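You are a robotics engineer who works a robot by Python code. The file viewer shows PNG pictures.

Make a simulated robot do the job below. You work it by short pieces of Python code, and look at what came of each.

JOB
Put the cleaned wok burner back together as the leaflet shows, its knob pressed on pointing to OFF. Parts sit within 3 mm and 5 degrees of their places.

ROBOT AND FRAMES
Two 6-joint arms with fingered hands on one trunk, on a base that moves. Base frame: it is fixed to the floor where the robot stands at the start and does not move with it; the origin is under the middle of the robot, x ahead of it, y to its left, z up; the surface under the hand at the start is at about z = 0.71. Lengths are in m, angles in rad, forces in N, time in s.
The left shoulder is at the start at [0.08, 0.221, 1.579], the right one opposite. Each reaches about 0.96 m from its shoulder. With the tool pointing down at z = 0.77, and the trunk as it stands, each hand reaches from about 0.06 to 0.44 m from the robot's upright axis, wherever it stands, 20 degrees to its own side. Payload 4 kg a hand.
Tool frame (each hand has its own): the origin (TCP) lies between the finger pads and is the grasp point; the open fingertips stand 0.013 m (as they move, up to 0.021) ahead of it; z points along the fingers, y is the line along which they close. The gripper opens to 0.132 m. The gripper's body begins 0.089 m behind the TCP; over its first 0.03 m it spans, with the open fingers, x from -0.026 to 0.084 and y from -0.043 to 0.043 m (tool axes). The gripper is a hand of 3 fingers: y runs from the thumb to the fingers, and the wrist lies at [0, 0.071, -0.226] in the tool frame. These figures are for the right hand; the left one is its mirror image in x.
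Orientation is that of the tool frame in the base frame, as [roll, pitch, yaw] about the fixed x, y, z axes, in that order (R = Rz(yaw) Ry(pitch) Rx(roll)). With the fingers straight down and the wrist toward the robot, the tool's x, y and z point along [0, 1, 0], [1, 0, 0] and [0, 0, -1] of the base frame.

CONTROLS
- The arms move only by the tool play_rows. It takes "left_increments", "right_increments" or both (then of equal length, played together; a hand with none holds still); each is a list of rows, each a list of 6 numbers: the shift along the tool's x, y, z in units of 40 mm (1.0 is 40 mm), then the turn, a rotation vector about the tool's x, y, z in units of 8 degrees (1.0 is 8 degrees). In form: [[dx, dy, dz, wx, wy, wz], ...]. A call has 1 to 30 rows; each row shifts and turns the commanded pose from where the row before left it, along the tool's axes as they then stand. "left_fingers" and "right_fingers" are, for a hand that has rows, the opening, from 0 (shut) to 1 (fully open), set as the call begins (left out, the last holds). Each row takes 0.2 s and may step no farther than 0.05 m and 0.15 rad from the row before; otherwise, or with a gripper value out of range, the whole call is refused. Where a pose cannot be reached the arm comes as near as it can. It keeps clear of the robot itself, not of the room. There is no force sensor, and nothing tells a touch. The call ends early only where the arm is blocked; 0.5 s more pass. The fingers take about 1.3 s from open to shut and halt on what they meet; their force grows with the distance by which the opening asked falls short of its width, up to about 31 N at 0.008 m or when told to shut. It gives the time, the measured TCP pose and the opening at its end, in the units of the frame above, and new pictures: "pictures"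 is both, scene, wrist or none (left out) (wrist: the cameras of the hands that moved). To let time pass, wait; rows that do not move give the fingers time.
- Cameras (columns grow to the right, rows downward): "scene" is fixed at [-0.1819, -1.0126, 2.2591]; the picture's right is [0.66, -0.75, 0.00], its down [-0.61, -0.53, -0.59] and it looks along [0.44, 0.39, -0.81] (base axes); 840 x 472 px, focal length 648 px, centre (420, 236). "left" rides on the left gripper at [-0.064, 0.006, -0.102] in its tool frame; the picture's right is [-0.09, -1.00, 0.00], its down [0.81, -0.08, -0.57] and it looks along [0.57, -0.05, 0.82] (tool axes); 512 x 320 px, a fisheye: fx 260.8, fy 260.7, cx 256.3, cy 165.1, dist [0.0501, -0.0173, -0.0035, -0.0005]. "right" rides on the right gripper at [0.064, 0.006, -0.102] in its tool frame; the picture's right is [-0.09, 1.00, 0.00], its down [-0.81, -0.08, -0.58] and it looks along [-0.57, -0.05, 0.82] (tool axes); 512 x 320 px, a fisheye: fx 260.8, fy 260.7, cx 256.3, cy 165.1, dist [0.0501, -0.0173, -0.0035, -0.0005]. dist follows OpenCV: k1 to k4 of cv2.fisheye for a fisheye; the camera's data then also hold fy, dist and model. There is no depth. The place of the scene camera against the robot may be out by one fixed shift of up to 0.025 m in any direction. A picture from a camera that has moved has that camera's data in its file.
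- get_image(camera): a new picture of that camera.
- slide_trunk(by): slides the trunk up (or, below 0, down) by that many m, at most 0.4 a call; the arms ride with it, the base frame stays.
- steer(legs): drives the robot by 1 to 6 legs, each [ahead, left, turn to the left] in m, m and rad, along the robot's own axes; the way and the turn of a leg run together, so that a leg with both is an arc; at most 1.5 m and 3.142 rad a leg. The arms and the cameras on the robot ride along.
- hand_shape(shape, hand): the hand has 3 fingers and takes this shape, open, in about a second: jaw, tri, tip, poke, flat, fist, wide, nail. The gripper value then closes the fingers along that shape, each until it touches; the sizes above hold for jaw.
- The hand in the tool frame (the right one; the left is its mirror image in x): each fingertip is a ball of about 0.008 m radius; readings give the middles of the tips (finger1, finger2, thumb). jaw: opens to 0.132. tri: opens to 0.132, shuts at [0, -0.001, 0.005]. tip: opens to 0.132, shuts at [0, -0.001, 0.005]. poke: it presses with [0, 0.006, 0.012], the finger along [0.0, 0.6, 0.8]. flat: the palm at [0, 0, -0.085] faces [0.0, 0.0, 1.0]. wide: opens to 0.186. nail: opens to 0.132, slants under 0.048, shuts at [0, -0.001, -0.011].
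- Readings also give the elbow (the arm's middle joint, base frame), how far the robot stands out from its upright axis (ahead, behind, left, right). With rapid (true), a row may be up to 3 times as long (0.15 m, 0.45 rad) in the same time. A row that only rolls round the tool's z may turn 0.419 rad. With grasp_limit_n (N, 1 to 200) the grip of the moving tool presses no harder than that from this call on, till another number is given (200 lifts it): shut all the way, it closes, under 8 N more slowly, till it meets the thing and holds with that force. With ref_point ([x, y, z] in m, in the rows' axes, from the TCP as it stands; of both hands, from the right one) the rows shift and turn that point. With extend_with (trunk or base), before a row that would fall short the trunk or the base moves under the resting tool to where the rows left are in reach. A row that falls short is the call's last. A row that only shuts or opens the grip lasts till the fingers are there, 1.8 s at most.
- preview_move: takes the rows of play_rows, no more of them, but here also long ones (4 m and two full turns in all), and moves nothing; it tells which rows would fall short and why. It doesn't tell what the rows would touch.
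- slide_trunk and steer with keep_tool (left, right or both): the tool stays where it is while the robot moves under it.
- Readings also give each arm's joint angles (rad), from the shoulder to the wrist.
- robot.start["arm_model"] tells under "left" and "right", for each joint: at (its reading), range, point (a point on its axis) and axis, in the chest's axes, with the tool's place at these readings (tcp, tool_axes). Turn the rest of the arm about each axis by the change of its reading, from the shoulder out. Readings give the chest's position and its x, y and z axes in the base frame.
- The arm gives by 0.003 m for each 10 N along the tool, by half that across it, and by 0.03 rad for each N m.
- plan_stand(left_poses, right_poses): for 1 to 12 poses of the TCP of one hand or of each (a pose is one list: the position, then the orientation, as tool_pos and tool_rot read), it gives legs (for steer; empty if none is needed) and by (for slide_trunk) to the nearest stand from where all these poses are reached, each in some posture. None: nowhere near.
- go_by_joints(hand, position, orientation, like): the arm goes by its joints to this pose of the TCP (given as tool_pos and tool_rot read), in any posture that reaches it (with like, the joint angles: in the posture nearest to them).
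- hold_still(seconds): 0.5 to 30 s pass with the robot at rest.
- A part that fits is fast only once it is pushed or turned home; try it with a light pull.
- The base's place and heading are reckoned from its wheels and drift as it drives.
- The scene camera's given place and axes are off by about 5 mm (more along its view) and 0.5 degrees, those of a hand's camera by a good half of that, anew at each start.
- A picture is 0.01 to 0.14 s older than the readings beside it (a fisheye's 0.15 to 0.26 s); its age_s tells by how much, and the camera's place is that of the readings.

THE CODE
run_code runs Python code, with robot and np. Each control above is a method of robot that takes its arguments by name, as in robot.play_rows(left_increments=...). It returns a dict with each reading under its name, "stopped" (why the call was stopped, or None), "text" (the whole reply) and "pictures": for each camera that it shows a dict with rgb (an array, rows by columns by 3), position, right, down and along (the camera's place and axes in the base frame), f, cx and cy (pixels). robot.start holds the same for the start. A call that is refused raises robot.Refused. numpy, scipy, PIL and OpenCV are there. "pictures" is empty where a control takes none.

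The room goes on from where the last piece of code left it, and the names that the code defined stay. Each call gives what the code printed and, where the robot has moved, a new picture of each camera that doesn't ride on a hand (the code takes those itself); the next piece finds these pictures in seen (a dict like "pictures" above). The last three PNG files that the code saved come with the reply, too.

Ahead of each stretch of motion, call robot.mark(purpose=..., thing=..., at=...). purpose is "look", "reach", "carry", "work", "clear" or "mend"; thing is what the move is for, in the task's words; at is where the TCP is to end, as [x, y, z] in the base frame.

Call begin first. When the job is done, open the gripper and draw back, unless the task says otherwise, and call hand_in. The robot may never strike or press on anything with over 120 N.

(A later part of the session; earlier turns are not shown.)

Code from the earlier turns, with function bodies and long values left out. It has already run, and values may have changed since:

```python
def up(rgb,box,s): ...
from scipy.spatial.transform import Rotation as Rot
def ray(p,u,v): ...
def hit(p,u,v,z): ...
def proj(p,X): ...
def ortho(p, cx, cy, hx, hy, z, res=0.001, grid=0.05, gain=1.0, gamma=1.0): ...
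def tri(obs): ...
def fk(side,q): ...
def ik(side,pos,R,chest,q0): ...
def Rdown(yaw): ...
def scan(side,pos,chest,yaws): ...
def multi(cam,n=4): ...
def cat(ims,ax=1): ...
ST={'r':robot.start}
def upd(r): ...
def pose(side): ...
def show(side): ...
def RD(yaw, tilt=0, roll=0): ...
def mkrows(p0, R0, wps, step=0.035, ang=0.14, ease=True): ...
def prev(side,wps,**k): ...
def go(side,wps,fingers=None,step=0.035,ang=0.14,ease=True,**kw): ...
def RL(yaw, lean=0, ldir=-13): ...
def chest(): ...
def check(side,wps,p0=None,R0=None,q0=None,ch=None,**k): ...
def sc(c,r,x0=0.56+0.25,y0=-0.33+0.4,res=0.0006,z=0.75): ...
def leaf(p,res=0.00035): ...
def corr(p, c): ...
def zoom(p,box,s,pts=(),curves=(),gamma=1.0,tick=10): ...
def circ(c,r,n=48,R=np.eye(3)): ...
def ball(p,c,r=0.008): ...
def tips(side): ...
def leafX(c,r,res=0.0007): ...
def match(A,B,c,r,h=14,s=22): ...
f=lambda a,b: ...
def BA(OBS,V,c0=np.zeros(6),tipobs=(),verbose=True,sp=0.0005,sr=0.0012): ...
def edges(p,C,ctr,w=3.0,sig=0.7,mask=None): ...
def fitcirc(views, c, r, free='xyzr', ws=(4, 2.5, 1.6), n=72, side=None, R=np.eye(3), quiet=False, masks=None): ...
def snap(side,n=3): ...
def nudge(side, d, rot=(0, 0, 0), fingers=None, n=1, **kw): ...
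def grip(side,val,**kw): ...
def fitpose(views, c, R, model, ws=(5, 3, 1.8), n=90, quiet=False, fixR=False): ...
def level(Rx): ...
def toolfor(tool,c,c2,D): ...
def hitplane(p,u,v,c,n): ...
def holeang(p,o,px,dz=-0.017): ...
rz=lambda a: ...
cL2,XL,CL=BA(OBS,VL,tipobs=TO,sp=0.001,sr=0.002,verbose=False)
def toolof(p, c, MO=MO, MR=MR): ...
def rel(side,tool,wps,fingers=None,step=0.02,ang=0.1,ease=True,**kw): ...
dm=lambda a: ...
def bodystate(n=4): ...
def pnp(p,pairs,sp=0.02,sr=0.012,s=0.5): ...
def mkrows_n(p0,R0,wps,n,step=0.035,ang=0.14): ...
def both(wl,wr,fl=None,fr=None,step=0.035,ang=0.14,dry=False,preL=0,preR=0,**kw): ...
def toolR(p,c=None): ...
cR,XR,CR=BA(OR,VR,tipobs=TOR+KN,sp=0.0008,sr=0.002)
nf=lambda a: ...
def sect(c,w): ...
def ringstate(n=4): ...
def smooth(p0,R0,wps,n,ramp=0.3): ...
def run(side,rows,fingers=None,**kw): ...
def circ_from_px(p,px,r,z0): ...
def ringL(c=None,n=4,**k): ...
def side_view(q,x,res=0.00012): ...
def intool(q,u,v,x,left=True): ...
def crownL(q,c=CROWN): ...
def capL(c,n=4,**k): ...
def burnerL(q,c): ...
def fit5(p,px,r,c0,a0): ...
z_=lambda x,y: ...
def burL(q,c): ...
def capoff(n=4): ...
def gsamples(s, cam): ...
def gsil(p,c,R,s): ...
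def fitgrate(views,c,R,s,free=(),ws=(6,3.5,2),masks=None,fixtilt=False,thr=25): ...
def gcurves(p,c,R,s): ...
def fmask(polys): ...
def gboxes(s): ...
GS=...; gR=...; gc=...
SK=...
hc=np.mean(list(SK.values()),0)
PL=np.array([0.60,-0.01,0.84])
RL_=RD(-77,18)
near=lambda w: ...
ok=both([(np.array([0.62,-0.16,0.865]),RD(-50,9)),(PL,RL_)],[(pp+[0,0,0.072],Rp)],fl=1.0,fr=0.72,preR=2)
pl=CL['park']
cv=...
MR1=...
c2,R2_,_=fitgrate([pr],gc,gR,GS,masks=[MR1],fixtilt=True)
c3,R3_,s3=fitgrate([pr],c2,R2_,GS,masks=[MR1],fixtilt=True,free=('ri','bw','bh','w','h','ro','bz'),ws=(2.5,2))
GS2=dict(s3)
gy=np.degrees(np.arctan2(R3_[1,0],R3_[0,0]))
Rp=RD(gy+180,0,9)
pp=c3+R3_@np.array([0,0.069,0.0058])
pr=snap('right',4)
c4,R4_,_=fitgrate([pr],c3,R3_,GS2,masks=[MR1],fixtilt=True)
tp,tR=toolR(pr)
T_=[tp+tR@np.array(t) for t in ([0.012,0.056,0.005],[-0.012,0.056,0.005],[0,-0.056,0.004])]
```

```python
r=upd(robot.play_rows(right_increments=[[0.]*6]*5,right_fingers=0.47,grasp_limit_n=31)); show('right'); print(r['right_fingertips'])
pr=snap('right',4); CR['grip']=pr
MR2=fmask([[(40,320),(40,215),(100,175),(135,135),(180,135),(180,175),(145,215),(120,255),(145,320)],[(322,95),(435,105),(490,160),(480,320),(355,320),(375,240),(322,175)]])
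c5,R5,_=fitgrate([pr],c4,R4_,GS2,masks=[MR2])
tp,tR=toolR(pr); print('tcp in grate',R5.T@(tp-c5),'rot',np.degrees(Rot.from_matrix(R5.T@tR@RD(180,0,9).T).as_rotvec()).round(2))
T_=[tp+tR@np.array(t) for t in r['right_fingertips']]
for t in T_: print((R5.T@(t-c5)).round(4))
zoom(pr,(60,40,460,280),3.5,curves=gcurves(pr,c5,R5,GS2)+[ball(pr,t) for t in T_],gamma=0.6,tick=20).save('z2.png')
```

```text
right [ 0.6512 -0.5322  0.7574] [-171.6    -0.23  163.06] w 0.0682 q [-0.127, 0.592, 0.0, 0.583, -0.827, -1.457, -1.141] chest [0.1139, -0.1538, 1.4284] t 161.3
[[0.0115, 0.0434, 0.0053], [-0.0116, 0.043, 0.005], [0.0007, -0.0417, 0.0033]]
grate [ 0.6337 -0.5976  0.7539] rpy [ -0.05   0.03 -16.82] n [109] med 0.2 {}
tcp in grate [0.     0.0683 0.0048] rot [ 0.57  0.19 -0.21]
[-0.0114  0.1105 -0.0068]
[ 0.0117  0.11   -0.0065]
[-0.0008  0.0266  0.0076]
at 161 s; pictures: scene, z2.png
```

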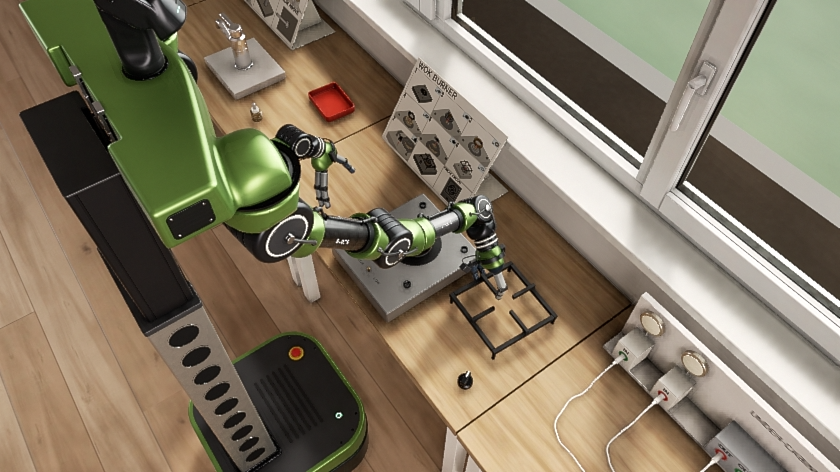

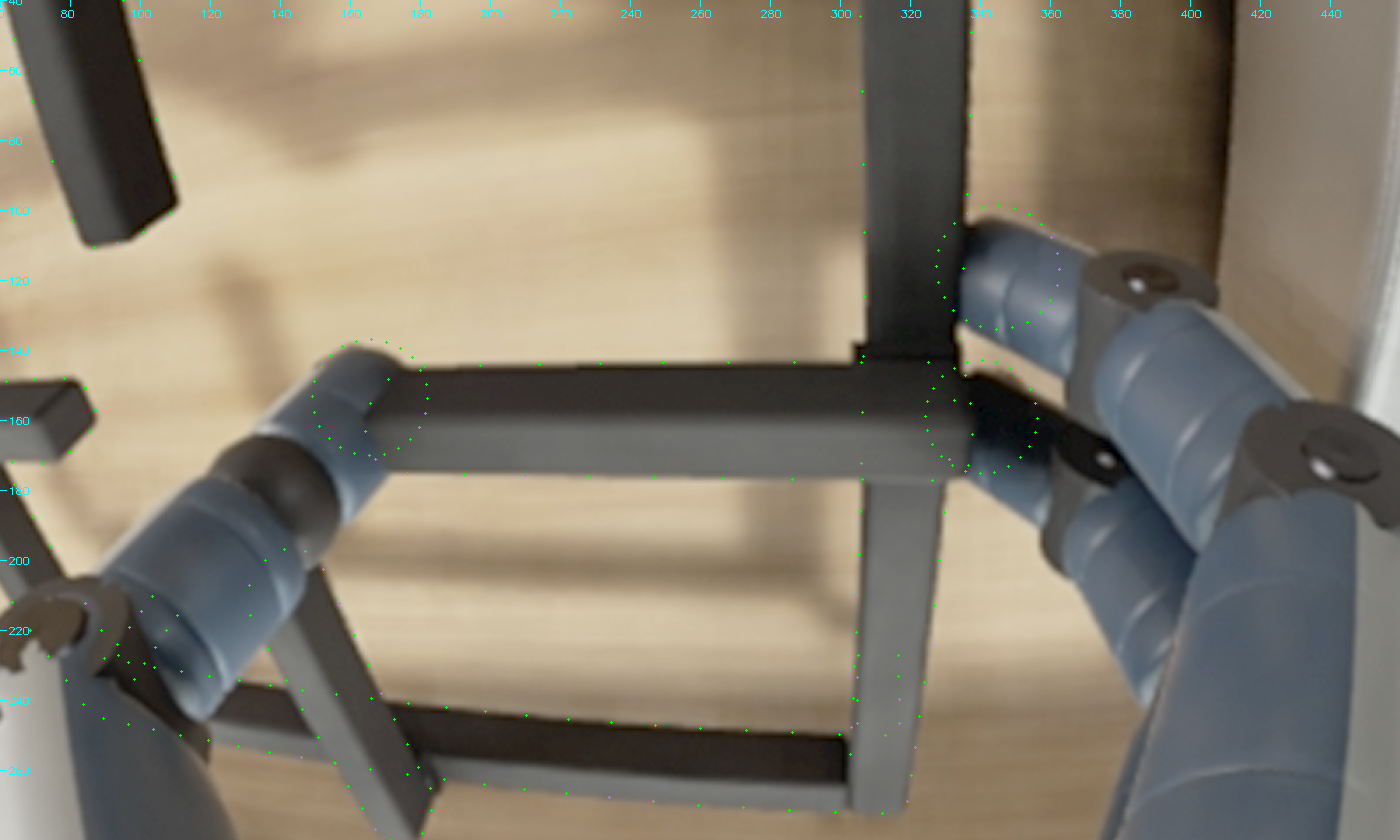

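```python
ps=np.r_[hc,0]+rz(-12.7)@np.array([0,0.0683,0]); ps[2]=0.816
robot.mark(purpose='carry',thing='pan support',at=[float(x) for x in ps])
REL0=(R5.T@(tp-c5),R5.T@tR)
def gstate(pr,rel_,mask=MR2,**k):
    tp,tR=toolR(pr); R=tR@rel_[1].T; c=tp-R@rel_[0]
    c,R,_=fitgrate([pr],c,R,GS2,masks=[mask],**k)
    rl=(R.T@(tp-c),R.T@tR)
    print(' tcp in grate',(rl[0]*1e3).round(1),'rot vs first',np.degrees(Rot.from_matrix(rl[1]@REL0[1].T).as_rotvec()).round(2))
    print(' tips',[( (R.T@(tp+tR@np.array(t)-c))*1e3).round(1) for t in ST['r']['right_fingertips']])
    return c,R,rl
p0,R0=pose('right')
run('right',smooth(p0,R0,[(p0+[0,0,0.025],R0@Rot.from_euler('x',1.0,degrees=True).as_matrix())],5))
pr=snap('right',4); CR['lift']=pr
c6,R6_,rl6=gstate(pr,REL0,ws=(10,6,3.5,2))
zoom(pr,(0,0,512,320),2.6,curves=gcurves(pr,c6,R6_,GS2),gamma=0.6,tick=20).save('z2.png')
```

```text
right [ 0.654  -0.5322  0.7829] [-170.8    -0.34  163.12] w 0.0694 q [-0.136, 0.534, 0.0, 0.763, -0.833, -1.552, -1.225] chest [0.1149, -0.1534, 1.4292] t 163.3
grate [ 0.6324 -0.5969  0.7791] rpy [ -0.63   3.42 -16.76] n [43] med 0.29 {}
 tcp in grate [ 1.6 68.2  6. ] rot vs first [-0.2  -3.31  0.01]
 tips [array([ -9.4, 111.1,  -6.7]), array([ 14.8, 111.3,  -4.1]), array([ 1.6, 25.8,  8. ])]
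at 163 s; pictures: scene, z2.png
```

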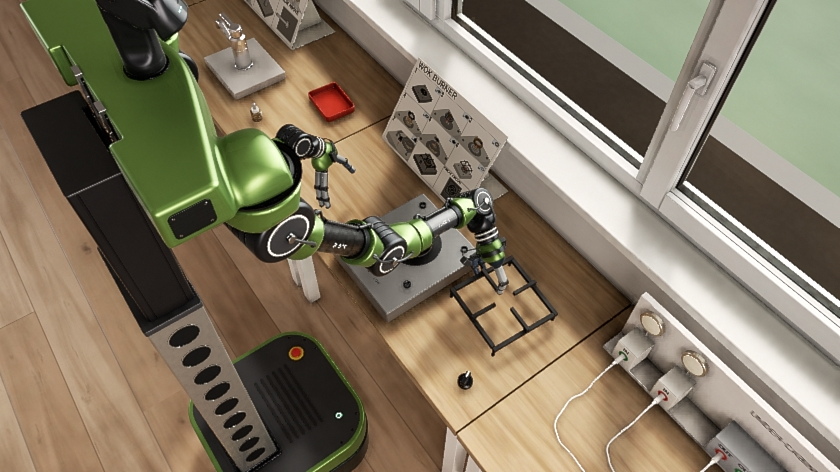

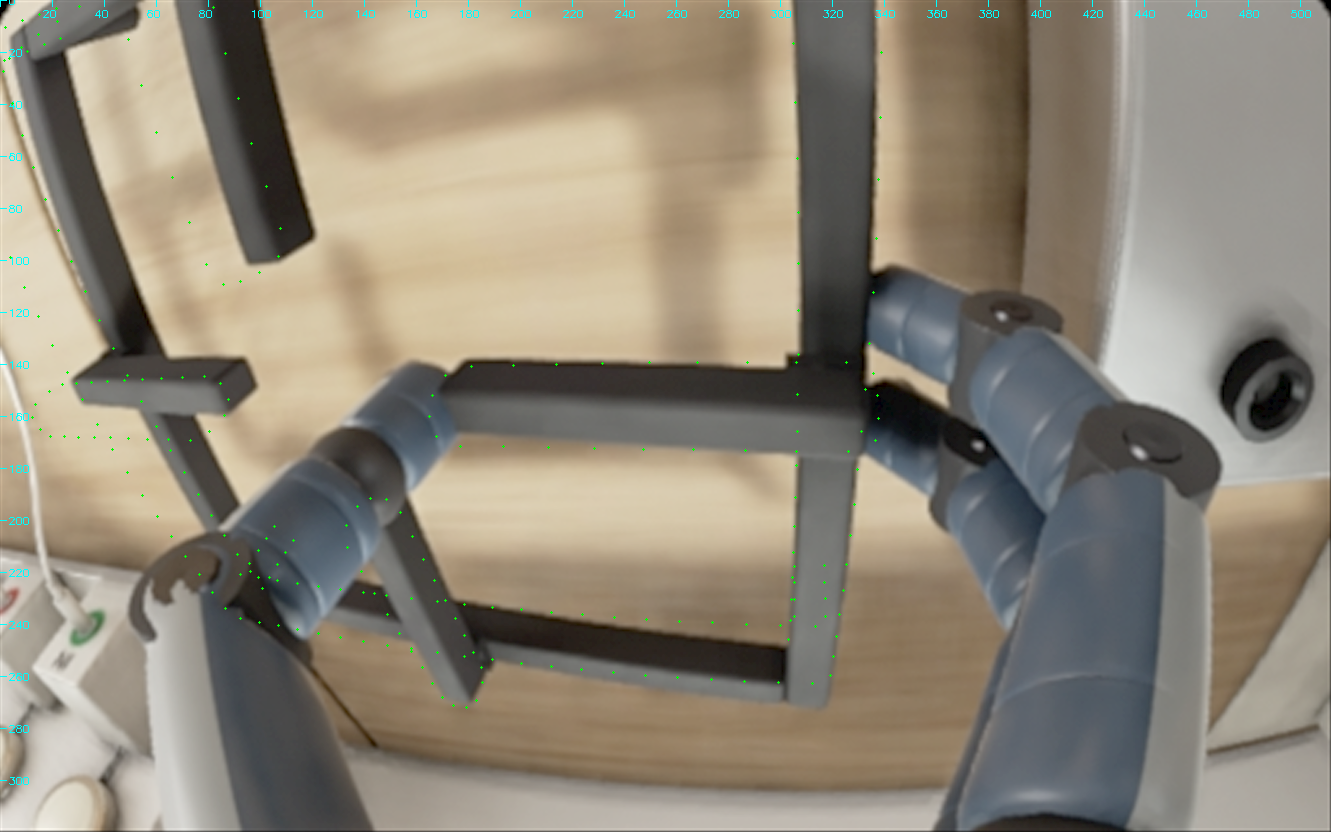

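```python
print(ST['r']['right_fingertips'])
def gguess(pr,rel_,tiltdeg,piv=(0,0.1048,-0.0065)):
    tp,tR=toolR(pr); R=tR@rel_[1].T; c=tp-R@rel_[0]; P_=c+R@np.array(piv)
    R2=R@Rot.from_euler('x',tiltdeg,degrees=True).as_matrix(); c2=P_-R2@np.array(piv)
    return (R2.T@(tp-c2),R2.T@tR)
for t in (5,7):
    c6,R6_,rl6=gstate(pr,gguess(pr,REL0,t),ws=(8,5,3.5,2))
def feet(c,R): return np.array([c+R@np.array([sx*0.0983,sy*0.0983,-0.043]) for sx,sy in ((1,1),(-1,1),(1,-1),(-1,-1))])
print(feet(c6,R6_))
zoom(pr,(0,0,512,320),2.6,curves=gcurves(pr,c6,R6_,GS2),gamma=0.6,tick=20).save('z2.png')
```

```text
[[0.0118, 0.0442, 0.0055], [-0.0125, 0.0443, 0.0042], [-0.0002, -0.0422, 0.0043]]
grate [ 0.6342 -0.5974  0.7709] rpy [  4.24  -0.05 -16.74] n [114] med 0.19 {}
 tcp in grate [ 0.  69.1  8.3] rot vs first [-5.07  0.16  0.02]
 tips [array([-11.7, 110.8,  -7.3]), array([ 12.6, 111.1,  -6.2]), array([ 0.1, 27. , 14. ])]
grate [ 0.6342 -0.5975  0.7709] rpy [  4.24  -0.05 -16.74] n [114] med 0.19 {}
 tcp in grate [ 0.  69.1  8.3] rot vs first [-5.07  0.16  0.02]
 tips [array([-11.7, 110.8,  -7.3]), array([ 12.6, 111.1,  -6.2]), array([ 0.1, 27. , 14. ])]
[[ 0.7575 -0.5289  0.7353]
 [ 0.5692 -0.4722  0.7352]
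 [ 0.7011 -0.7166  0.7208]
 [ 0.5128 -0.66    0.7206]]
at 163 s; pictures: z2.png
```

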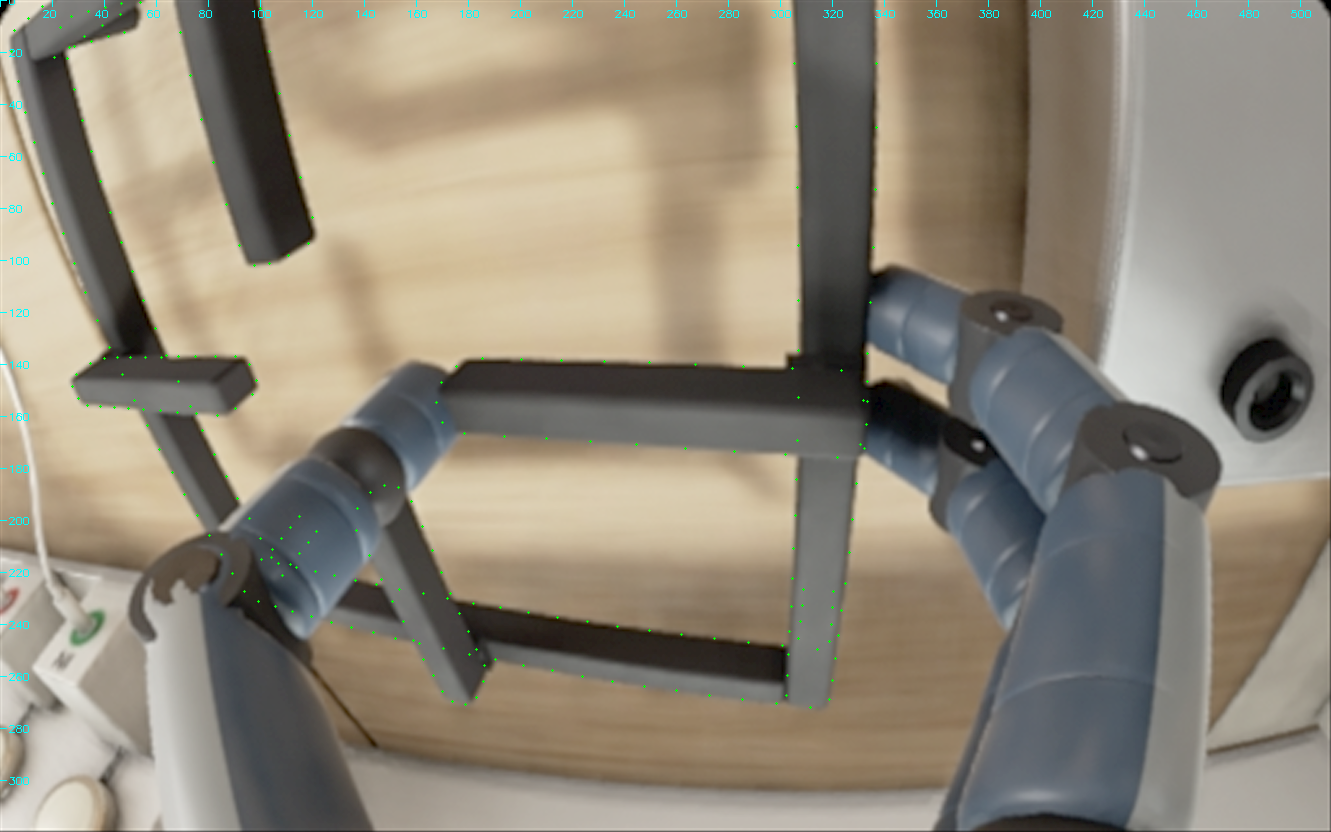

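```python
upd(robot.hold_still(seconds=1.0)); show('right'); print(ST['r']['right_fingertips'])
pr=snap('right',4); CR['lift2']=pr
c7,R7,rl7=gstate(pr,rl6,ws=(8,5,3.5,2))
print(feet(c7,R7))
cat([zoom(CR['lift'],(110,110,400,210),4,gamma=0.6,tick=20),zoom(pr,(110,110,400,210),4,gamma=0.6,tick=20)],0).save('z2.png')
```

```text
right [ 0.6527 -0.5312  0.7823] [-170.34   -0.17  163.06] w 0.0694 q [-0.14, 0.532, 0.0, 0.763, -0.841, -1.553, -1.22] chest [0.1149, -0.1534, 1.4292] t 164.3
[[0.0118, 0.0442, 0.0055], [-0.0125, 0.0443, 0.0042], [-0.0002, -0.0422, 0.0043]]
grate [ 0.635  -0.5957  0.7697] rpy [  3.87  -0.53 -16.58] n [116] med 0.2 {}
 tcp in grate [ 0.1 69.   8.3] rot vs first [-5.08  0.59 -0.12]
 tips [array([-11.6, 110.8,  -7.2]), array([ 12.7, 111. ,  -6.3]), array([ 0.1, 27. , 14. ])]
[[ 0.7584 -0.5271  0.7343]
 [ 0.5699 -0.471   0.7325]
 [ 0.7025 -0.7151  0.721 ]
 [ 0.5141 -0.659   0.7192]]
at 164 s; pictures: scene, z2.png
```

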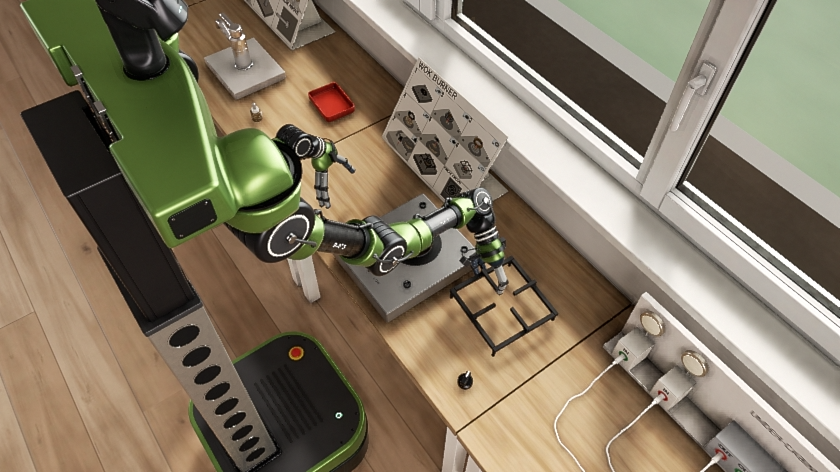

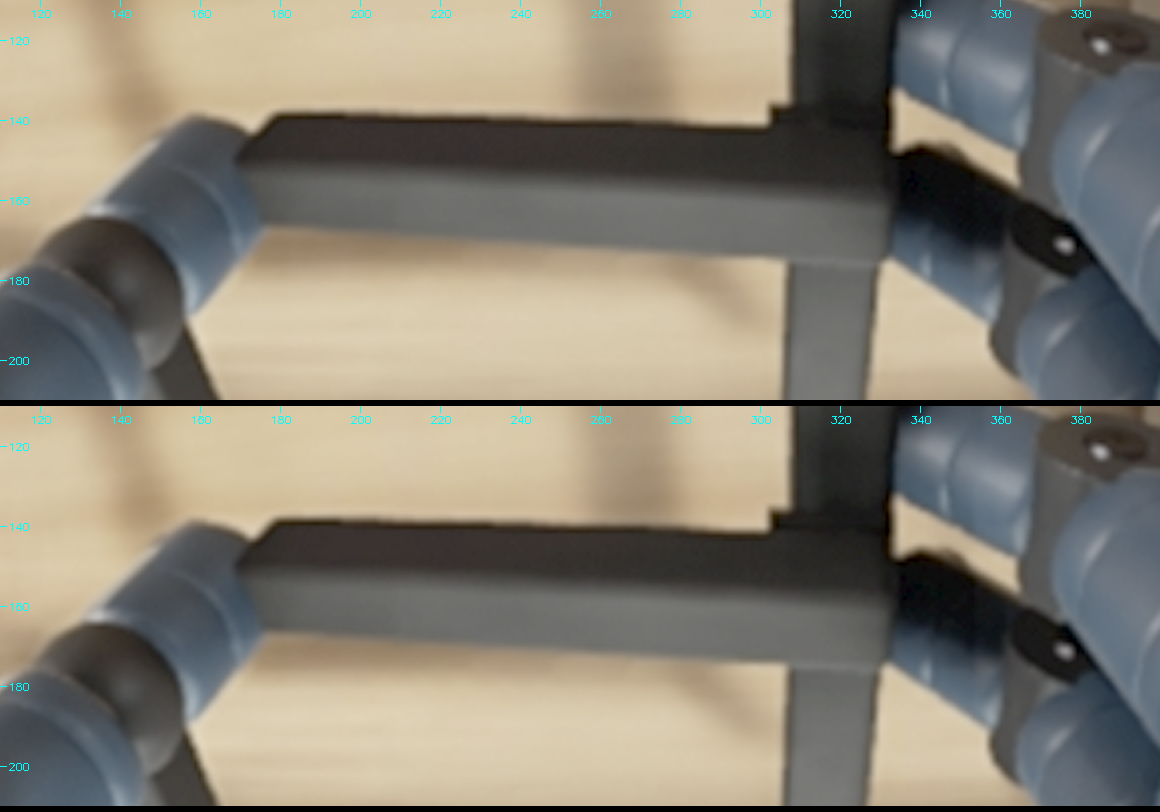

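```python
Rl=rz(-16.7); cl=np.array([0.6346,-0.5966,0.7528])
tgt=(cl+Rl@rl7[0],Rl@rl7[1])
Rp=RD(180-16.7,0,4.5); pp=cl+Rl@np.array([0,0.069,0.0016])
robot.mark(purpose='mend',thing='pan support',at=[float(x) for x in pp])
p0,R0=pose('right')
pm=(np.array([0.6533,-0.5317,0.7826]),Rot.from_euler('xyz',[-170.57,-0.25,163.09],degrees=True).as_matrix())
print(tgt[0]-pm[0],np.degrees(Rot.from_matrix(pm[1].T@tgt[1]).as_rotvec()))
tgt=(np.r_[pm[0][:2],tgt[0][2]],pm[1]@Rot.from_euler('x',4.0,degrees=True).as_matrix())
run('right',smooth(*pm,[tgt],5))
pr=snap('right',3)
c8,R8,rl8=gstate(pr,rl7,ws=(8,5,3.5,2)); print(feet(c8,R8))
```

```text
[ 0.0012  0.0012 -0.0215] [4.0886 0.5263 0.0534]
right [ 0.6561 -0.5316  0.7628] [-166.44    0.    163.18] w 0.0693 q [-0.164, 0.668, 0.0, 0.421, -0.906, -1.466, -1.042] chest [0.1144, -0.153, 1.4293] t 165.7
grate [ 0.6354 -0.5977  0.7523] rpy [  0.11  -0.02 -16.8 ] n [119] med 0.2 {}
 tcp in grate [-0.  69.1  8.2] rot vs first [-5.25 -0.15  0.03]
 tips [array([-11.7, 110.8,  -7.6]), array([ 12.6, 111.1,  -6.4]), array([ 0. , 27.1, 14. ])]
[[ 0.758  -0.5319  0.7095]
 [ 0.5698 -0.4751  0.7094]
 [ 0.7012 -0.7201  0.7091]
 [ 0.5129 -0.6633  0.7091]]
at 166 s; pictures: scene
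```

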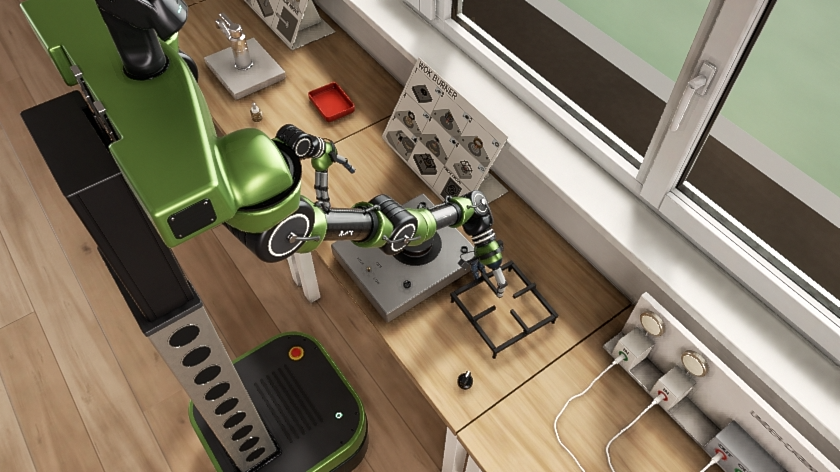

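```python
gy=np.degrees(np.arctan2(R8[1,0],R8[0,0]))
tp,tR=toolR(pr)
tgt=(c8+R8@np.array([0,0.069,0.0016]),R8@RD(180,0,4.5))
rows=[[0.]*6]*2+smooth(tp,tR,[tgt],4)
run('right',rows,fingers=0.65)
pr=snap('right',4); CR['down2']=pr
rl_=(np.array([0,0.069,0.0016]),RD(180,0,4.5))
c9,R9,rl9=gstate(pr,rl_,mask=MR1|MR2,ws=(8,5,3.5,2))
tp,tR=toolR(pr); T_=[tp+tR@np.array(t) for t in ST['r']['right_fingertips']]
zoom(pr,(60,40,460,280),3.5,curves=gcurves(pr,c9,R9,GS2)+[ball(pr,t) for t in T_],gamma=0.6,tick=20).save('z2.png')
```

```text
right [ 0.6529 -0.5308  0.7554] [-175.21    0.    163.12] w 0.0848 q [-0.103, 0.564, 0.0, 0.644, -0.773, -1.436, -1.185] chest [0.114, -0.1538, 1.4294] t 168.5
grate [ 0.6377 -0.599   0.7538] rpy [  0.01  -0.   -16.72] n [99] med 0.19 {}
 tcp in grate [-2.4 69.   1.5] rot vs first [ 3.73 -0.26  0.03]
 tips [array([-14.2, 118.8,  -8.3]), array([ 10.1, 119.8,  -7.8]), array([-2.6, 16.9,  2.4])]
at 169 s; pictures: scene, z2.png
```

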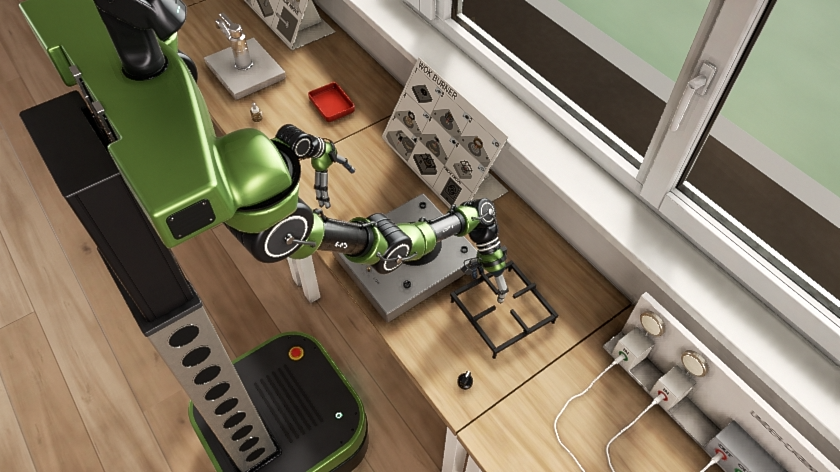

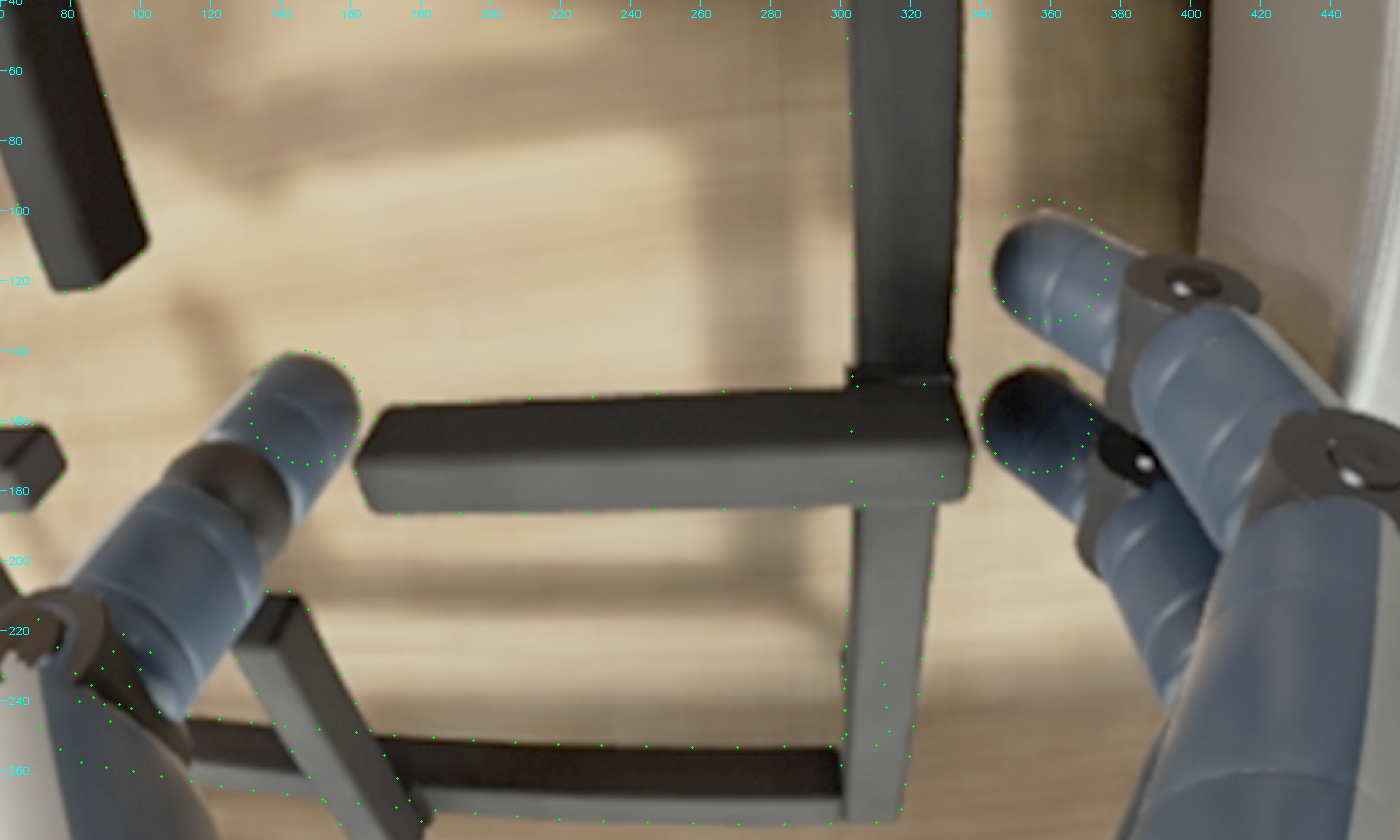

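```python
nudge('right',R9@np.array([0.0027,0,0.0]))
pr=snap('right',4)
c9,R9,rl9=gstate(pr,rl_,mask=MR1|MR2,ws=(8,5,3.5,2))
if abs(rl9[0][0])<0.0012 and abs(rl9[0][2]-0.0015)<0.0013:
    r=upd(robot.play_rows(right_increments=[[0.]*6]*5,right_fingers=0.44,grasp_limit_n=40)); show('right'); print(r['right_fingertips'])
    pr=snap('right',4); CR['grip2']=pr
    c9,R9,rl9=gstate(pr,rl9,ws=(8,5,3.5,2))
tp,tR=toolR(pr); T_=[tp+tR@np.array(t) for t in ST['r']['right_fingertips']]
zoom(pr,(60,40,460,280),3.5,curves=gcurves(pr,c9,R9,GS2)+[ball(pr,t) for t in T_],gamma=0.6,tick=20).save('z2.png')
```

```text
right [ 0.6556 -0.5313  0.7543] [-175.15   -0.11  163.12] w 0.0848 q [-0.103, 0.583, 0.0, 0.609, -0.775, -1.426, -1.176] chest [0.1141, -0.1538, 1.4294] t 169.1
  moved mm [ 2.7 -0.5 -1.1]
grate [ 0.6376 -0.5984  0.7546] rpy [ -0.01   0.04 -16.86] n [97] med 0.18 {}
 tcp in grate [-0.9 68.7  1.8] rot vs first [ 3.73 -0.21  0.06]
 tips [array([-12.7, 118.5,  -8. ]), array([ 11.6, 119.5,  -7.5]), array([-1.1, 16.6,  2.6])]
right [ 0.656  -0.5327  0.7547] [-176.01   -0.06  163.12] w 0.0665 q [-0.098, 0.579, 0.0, 0.618, -0.763, -1.419, -1.185] chest [0.1145, -0.1544, 1.4284] t 170.7
[[0.0124, 0.043, 0.0047], [-0.0114, 0.0429, 0.0048], [0.0, -0.041, 0.0024]]
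grate [ 0.6365 -0.5975  0.7531] rpy [ -0.11   0.   -16.82] n [91] med 0.15 {}
 tcp in grate [ 0.8 68.3  0.9] rot vs first [ 4.54 -0.27  0.03]
 tips [array([-11.5, 110.9,  -6.7]), array([ 12.3, 110.7,  -6.8]), array([ 0.6, 27.2,  1.3])]
at 171 s; pictures: scene, z2.png
```

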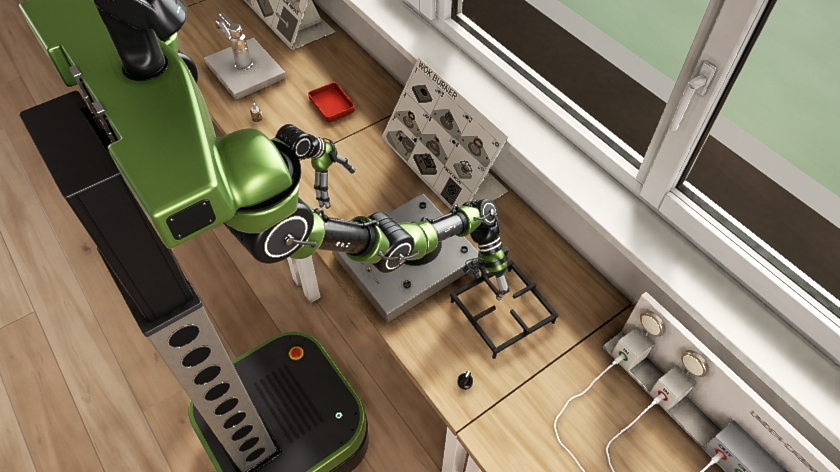

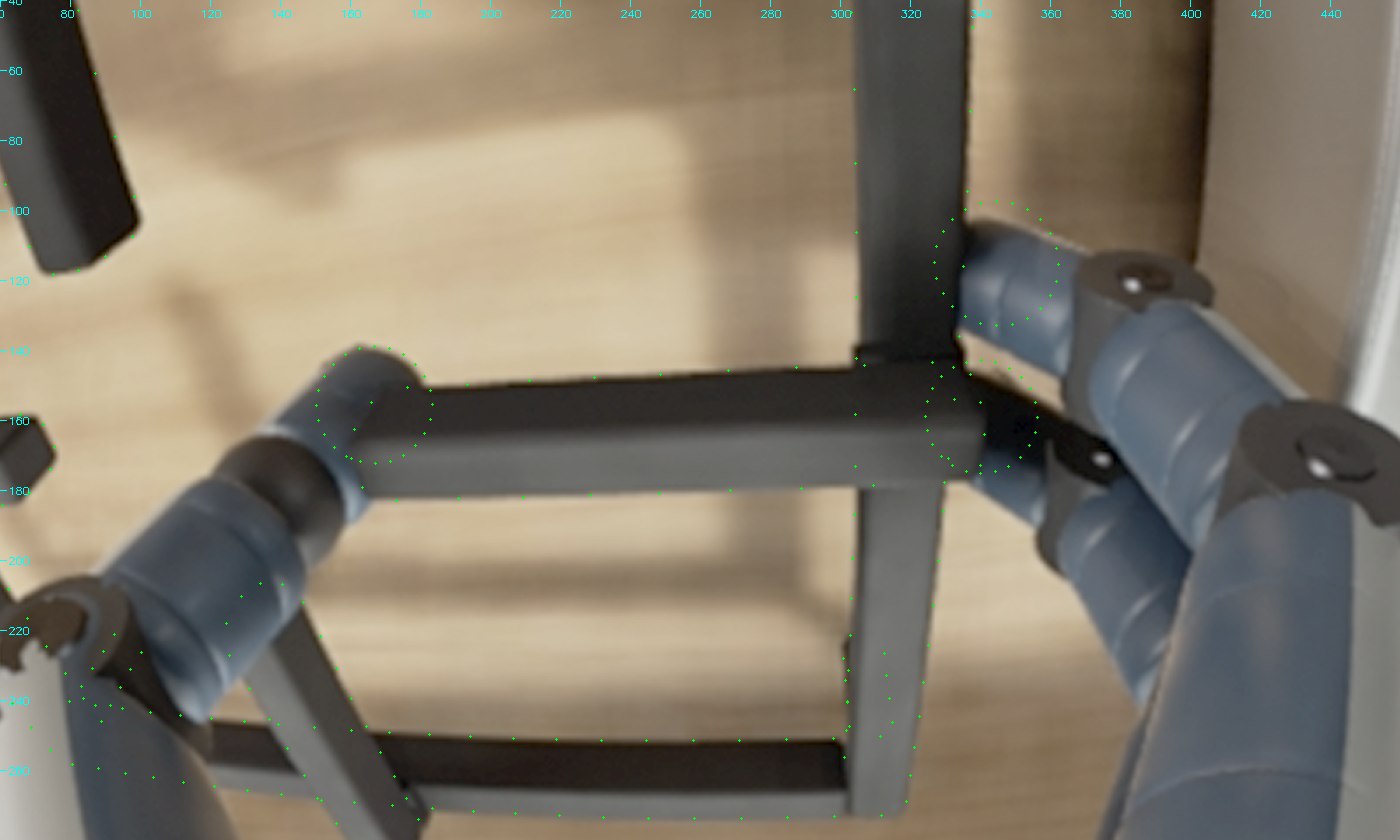

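```python
REL0=rl9
robot.mark(purpose='carry',thing='pan support',at=[float(x) for x in ps])
p0,R0=pose('right')
run('right',smooth(p0,R0,[(p0+[0,0,0.03],R0@Rot.from_euler('x',1.0,degrees=True).as_matrix())],6))
pr=snap('right',4); CR['lift3']=pr
for t in (0,3,7):
    c6,R6_,rl6=gstate(pr,gguess(pr,REL0,t),ws=(8,5,3.5,2))
zoom(pr,(0,0,512,320),2.6,gamma=0.6,tick=20).save('z2.png')
```

```text
right [ 0.6556 -0.5308  0.785 ] [-175.9    -0.17  162.95] w 0.0668 q [-0.099, 0.506, 0.0, 0.843, -0.754, -1.532, -1.288] chest [0.1155, -0.1544, 1.4286] t 172.5
grate [ 0.6365 -0.5959  0.783 ] rpy [  0.83  -0.62 -16.6 ] n [95] med 0.18 {}
 tcp in grate [ 0.8 68.1  1.6] rot vs first [-1.03  0.77 -0.11]
 tips [array([-11.5, 110.6,  -6.7]), array([ 12.3, 110.4,  -7. ]), array([ 0.6, 27.1,  2.7])]
grate [ 0.6365 -0.5959  0.783 ] rpy [  0.85  -0.61 -16.6 ] n [94] med 0.19 {}
 tcp in grate [ 0.8 68.1  1.5] rot vs first [-1.04  0.77 -0.11]
 tips [array([-11.5, 110.6,  -6.7]), array([ 12.3, 110.4,  -7.1]), array([ 0.6, 27.1,  2.7])]
grate [ 0.6367 -0.5964  0.7778] rpy [  7.19   1.7  -15.82] n [52] med 0.68 {}
 tcp in grate [ 1.2 69.  -0.8] rot vs first [-7.38 -1.6  -0.79]
 tips [array([-10.2, 110.4, -14.2]), array([ 13.6, 109.9, -13.5]), array([ 0.4, 28.3,  4.8])]
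at 172 s; pictures: scene, z2.png
```

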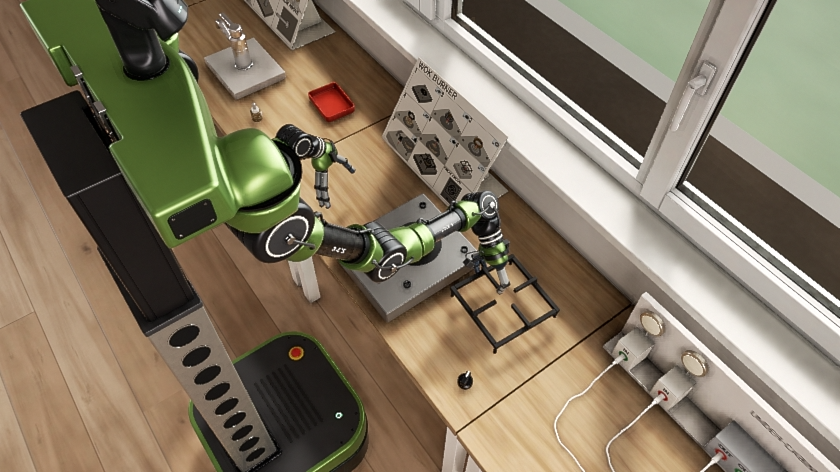

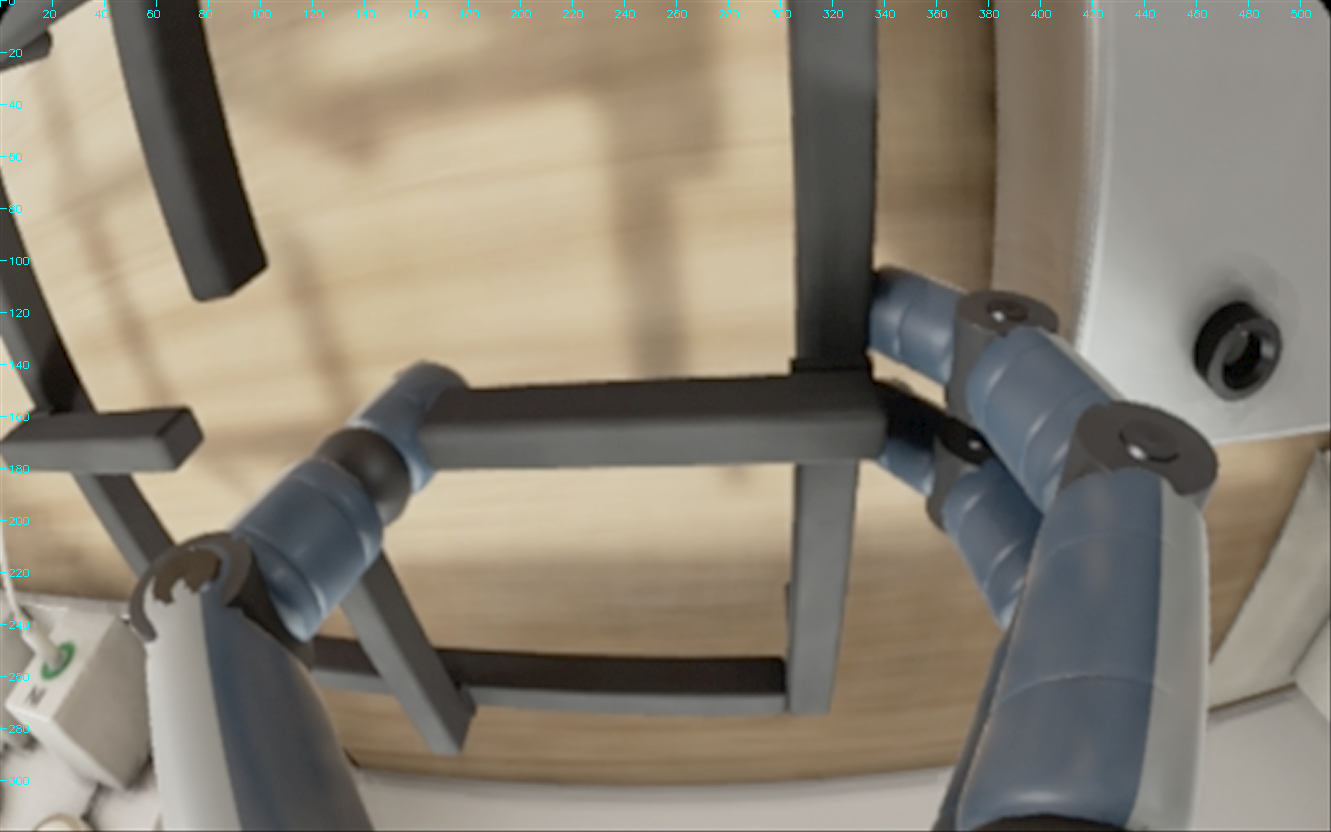

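```python
c6,R6_,rl6=gstate(pr,REL0,ws=(8,5,3.5,2))
tp,tR=toolR(pr)
def TG(c,yaw,rl): R=rz(yaw); return (np.array(c)+R@rl[0],R@rl[1])
hcR=np.array([0.6185,-0.2957])
wps=[TG([0.6365,-0.596,0.822],-16.6,rl6),TG([0.635,-0.570,0.838],-16.2,rl6),TG([0.627,-0.45,0.841],-14.7,rl6),TG([0.620,-0.32,0.839],-13,rl6),TG(np.r_[hcR,0.828],-12.7,rl6)]
check('right',wps,step=0.02)
rows=smooth(tp,tR,wps,20,ramp=0.3)
print(robot.preview_move(right_increments=rows)['text'])
# lowest foot and where along the way
p_,R_=tp.copy(),tR.copy()
for r_ in rows:
    p_=p_+R_@np.array(r_[:3])*0.04; R_=R_@Rot.from_rotvec(np.array(r_[3:])*np.radians(8)).as_matrix()
    Rg=R_@rl6[1].T; cg=p_-Rg@rl6[0]; F=feet(cg,Rg); print(cg.round(3),F[0].round(3),F[1].round(3))
```

```text
grate [ 0.6365 -0.5959  0.783 ] rpy [  0.83  -0.62 -16.6 ] n [95] med 0.18 {}
 tcp in grate [ 0.8 68.1  1.6] rot vs first [-1.03  0.77 -0.11]
 tips [array([-11.5, 110.6,  -6.7]), array([ 12.3, 110.4,  -7. ]), array([ 0.6, 27.1,  2.7])]
19 0.46 0.40 0.35 0.31 0.28 0.25 0.23 0.20 0.18 0.16 0.14 0.12 0.11 0.09 0.08 0.07 0.07 0.08 0.09 | q [-0.66  0.57  0.    0.85 -0.62 -1.91 -0.97]
every row is in reach
right fingertips at the last pose, as now bent (base frame): [[0.63, -0.185, 0.812], [0.653, -0.191, 0.812], [0.623, -0.269, 0.823]]
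[ 0.636 -0.596  0.785] [ 0.759 -0.529  0.745] [ 0.571 -0.473  0.742]
[ 0.637 -0.596  0.793] [ 0.759 -0.529  0.752] [ 0.571 -0.473  0.751]
[ 0.637 -0.596  0.807] [ 0.759 -0.53   0.765] [ 0.571 -0.473  0.764]
[ 0.637 -0.596  0.822] [ 0.759 -0.53   0.779] [ 0.57  -0.474  0.779]
[ 0.636 -0.581  0.835] [ 0.758 -0.514  0.792] [ 0.569 -0.459  0.792]
[ 0.634 -0.559  0.839] [ 0.756 -0.491  0.796] [ 0.567 -0.437  0.796]
[ 0.633 -0.536  0.84 ] [ 0.754 -0.468  0.797] [ 0.565 -0.415  0.797]
[ 0.631 -0.513  0.84 ] [ 0.752 -0.445  0.797] [ 0.563 -0.392  0.797]
[ 0.63  -0.49   0.841] [ 0.75  -0.42   0.798] [ 0.56  -0.369  0.798]
[ 0.628 -0.466  0.841] [ 0.748 -0.396  0.798] [ 0.558 -0.346  0.798]
[ 0.627 -0.443  0.841] [ 0.746 -0.373  0.798] [ 0.556 -0.323  0.798]
[ 0.625 -0.42   0.841] [ 0.745 -0.349  0.798] [ 0.554 -0.3    0.798]
[ 0.624 -0.396  0.841] [ 0.743 -0.325  0.798] [ 0.552 -0.277  0.798]
[ 0.623 -0.373  0.84 ] [ 0.742 -0.301  0.797] [ 0.551 -0.254  0.797]
[ 0.622 -0.35   0.84 ] [ 0.74  -0.278  0.797] [ 0.549 -0.232  0.797]
[ 0.621 -0.33   0.839] [ 0.739 -0.257  0.796] [ 0.547 -0.212  0.796]
[ 0.62  -0.314  0.838] [ 0.737 -0.24   0.795] [ 0.546 -0.196  0.795]
[ 0.619 -0.303  0.832] [ 0.737 -0.229  0.789] [ 0.545 -0.185  0.789]
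[ 0.619 -0.297  0.829] [ 0.736 -0.223  0.786] [ 0.544 -0.18   0.786]
[ 0.618 -0.296  0.828] [ 0.736 -0.221  0.785] [ 0.544 -0.178  0.785]
at 172 s; pictures: scene
```

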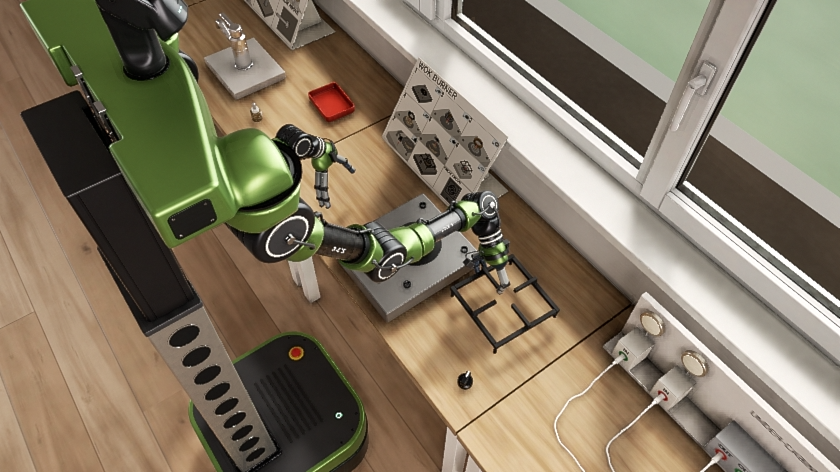

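```python
import re, ast
def prevtips(side,rows):
    t=robot.preview_move(**{side+'_increments':rows})['text']
    m=re.search(side+r' fingertips at the last pose[^:]*: (\[\[.*?\]\])',t)
    return np.array(ast.literal_eval(m.group(1))) if m else t
def cmdframe(side,L=1.0):
    T0=prevtips(side,[[0.]*6]); ax=[]
    for k in range(3):
        r_=[0.]*6; r_[k]=L/0.04; a=prevtips(side,[r_]); r_[k]=-L/0.04; b=prevtips(side,[r_])
        if isinstance(a,str) or isinstance(b,str): print(a,b); return
        ax.append((a-b).mean(0)/2/L)
    U,_,V=np.linalg.svd(np.array(ax).T); R=U@V
    return T0.mean(0)-R@np.mean(ST['r'][side+'_fingertips'],0),R
cf=cmdframe('right'); print(cf)
if cf: print(np.degrees(Rot.from_matrix(cf[1]).as_euler('xyz')),'cam',tp,np.degrees(Rot.from_matrix(tR).as_euler('xyz')),'read',pose('right')[0])
```

```text
(array([ 0.6555, -0.532 ,  0.7851]), array([[-0.9575,  0.287 , -0.028 ],
       [ 0.2884,  0.9529, -0.0944],
       [-0.0004, -0.0984, -0.9951]]))
[-174.3505    0.0256  163.2404] cam [ 0.6567 -0.5309  0.7856] [-175.9106   -0.0902  163.1238] read [ 0.6556 -0.5308  0.785 ]
at 172 s; pictures: scene
```

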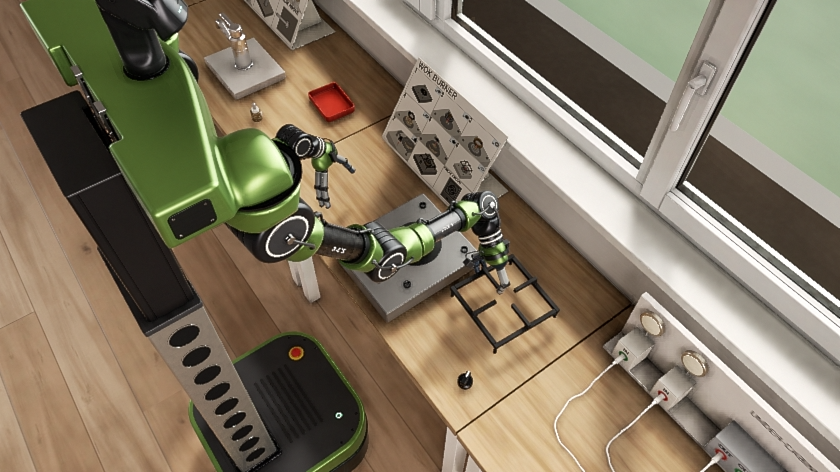

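```python
def tocmd(cf,tool,wps):
    D=tool[1].T@cf[1]; return [(cf[0]+(w[0]-tool[0]),w[1]@D) for w in wps]
rows=smooth(*cf,tocmd(cf,(tp,tR),wps),20,ramp=0.3)
T=prevtips('right',rows); print(T, prevtips('right',rows[:10]))
assert abs(T[0][2]-0.820)<0.003
run('right',rows)
pr=snap('right',4); CR['over']=pr; pl=snap('left',4); CL['over']=pl
cA,RA,rlA=gstate(pr,rl6,ws=(5,3.5,2)); print(feet(cA,RA))
zoom(pr,(0,0,512,320),2.6,gamma=0.6,tick=20).save('z2.png')
zoom(pl,(115,180,345,320),6,gamma=0.7).rotate(180).save('z.png')
```

```text
[[ 0.63  -0.186  0.82 ]
 [ 0.654 -0.192  0.82 ]
 [ 0.624 -0.27   0.831]] [[ 0.644 -0.357  0.833]
 [ 0.667 -0.363  0.833]
 [ 0.634 -0.441  0.844]]
right [ 0.6331 -0.2297  0.8288] [-173.72   -1.03  166.9 ] w 0.0668 q [-0.665, 0.578, 0.0, 0.845, -0.635, -1.93, -0.97] chest [0.115, -0.1529, 1.4293] t 177.6
grate [ 0.617  -0.2964  0.8287] rpy [ -1.     0.04 -12.68] n [92] med 0.19 {}
 tcp in grate [ 0.7 68.1  1.7] rot vs first [-1.27  1.05 -0.17]
 tips [array([-11.6, 110.6,  -6.6]), array([ 12.2, 110.3,  -7.1]), array([ 0.3, 25.8,  2.4])]
[[ 0.7343 -0.2228  0.7839]
 [ 0.5425 -0.1797  0.784 ]
 [ 0.6911 -0.4146  0.7873]
 [ 0.4993 -0.3714  0.7875]]
at 178 s; pictures: scene, z2.png, z.png
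```

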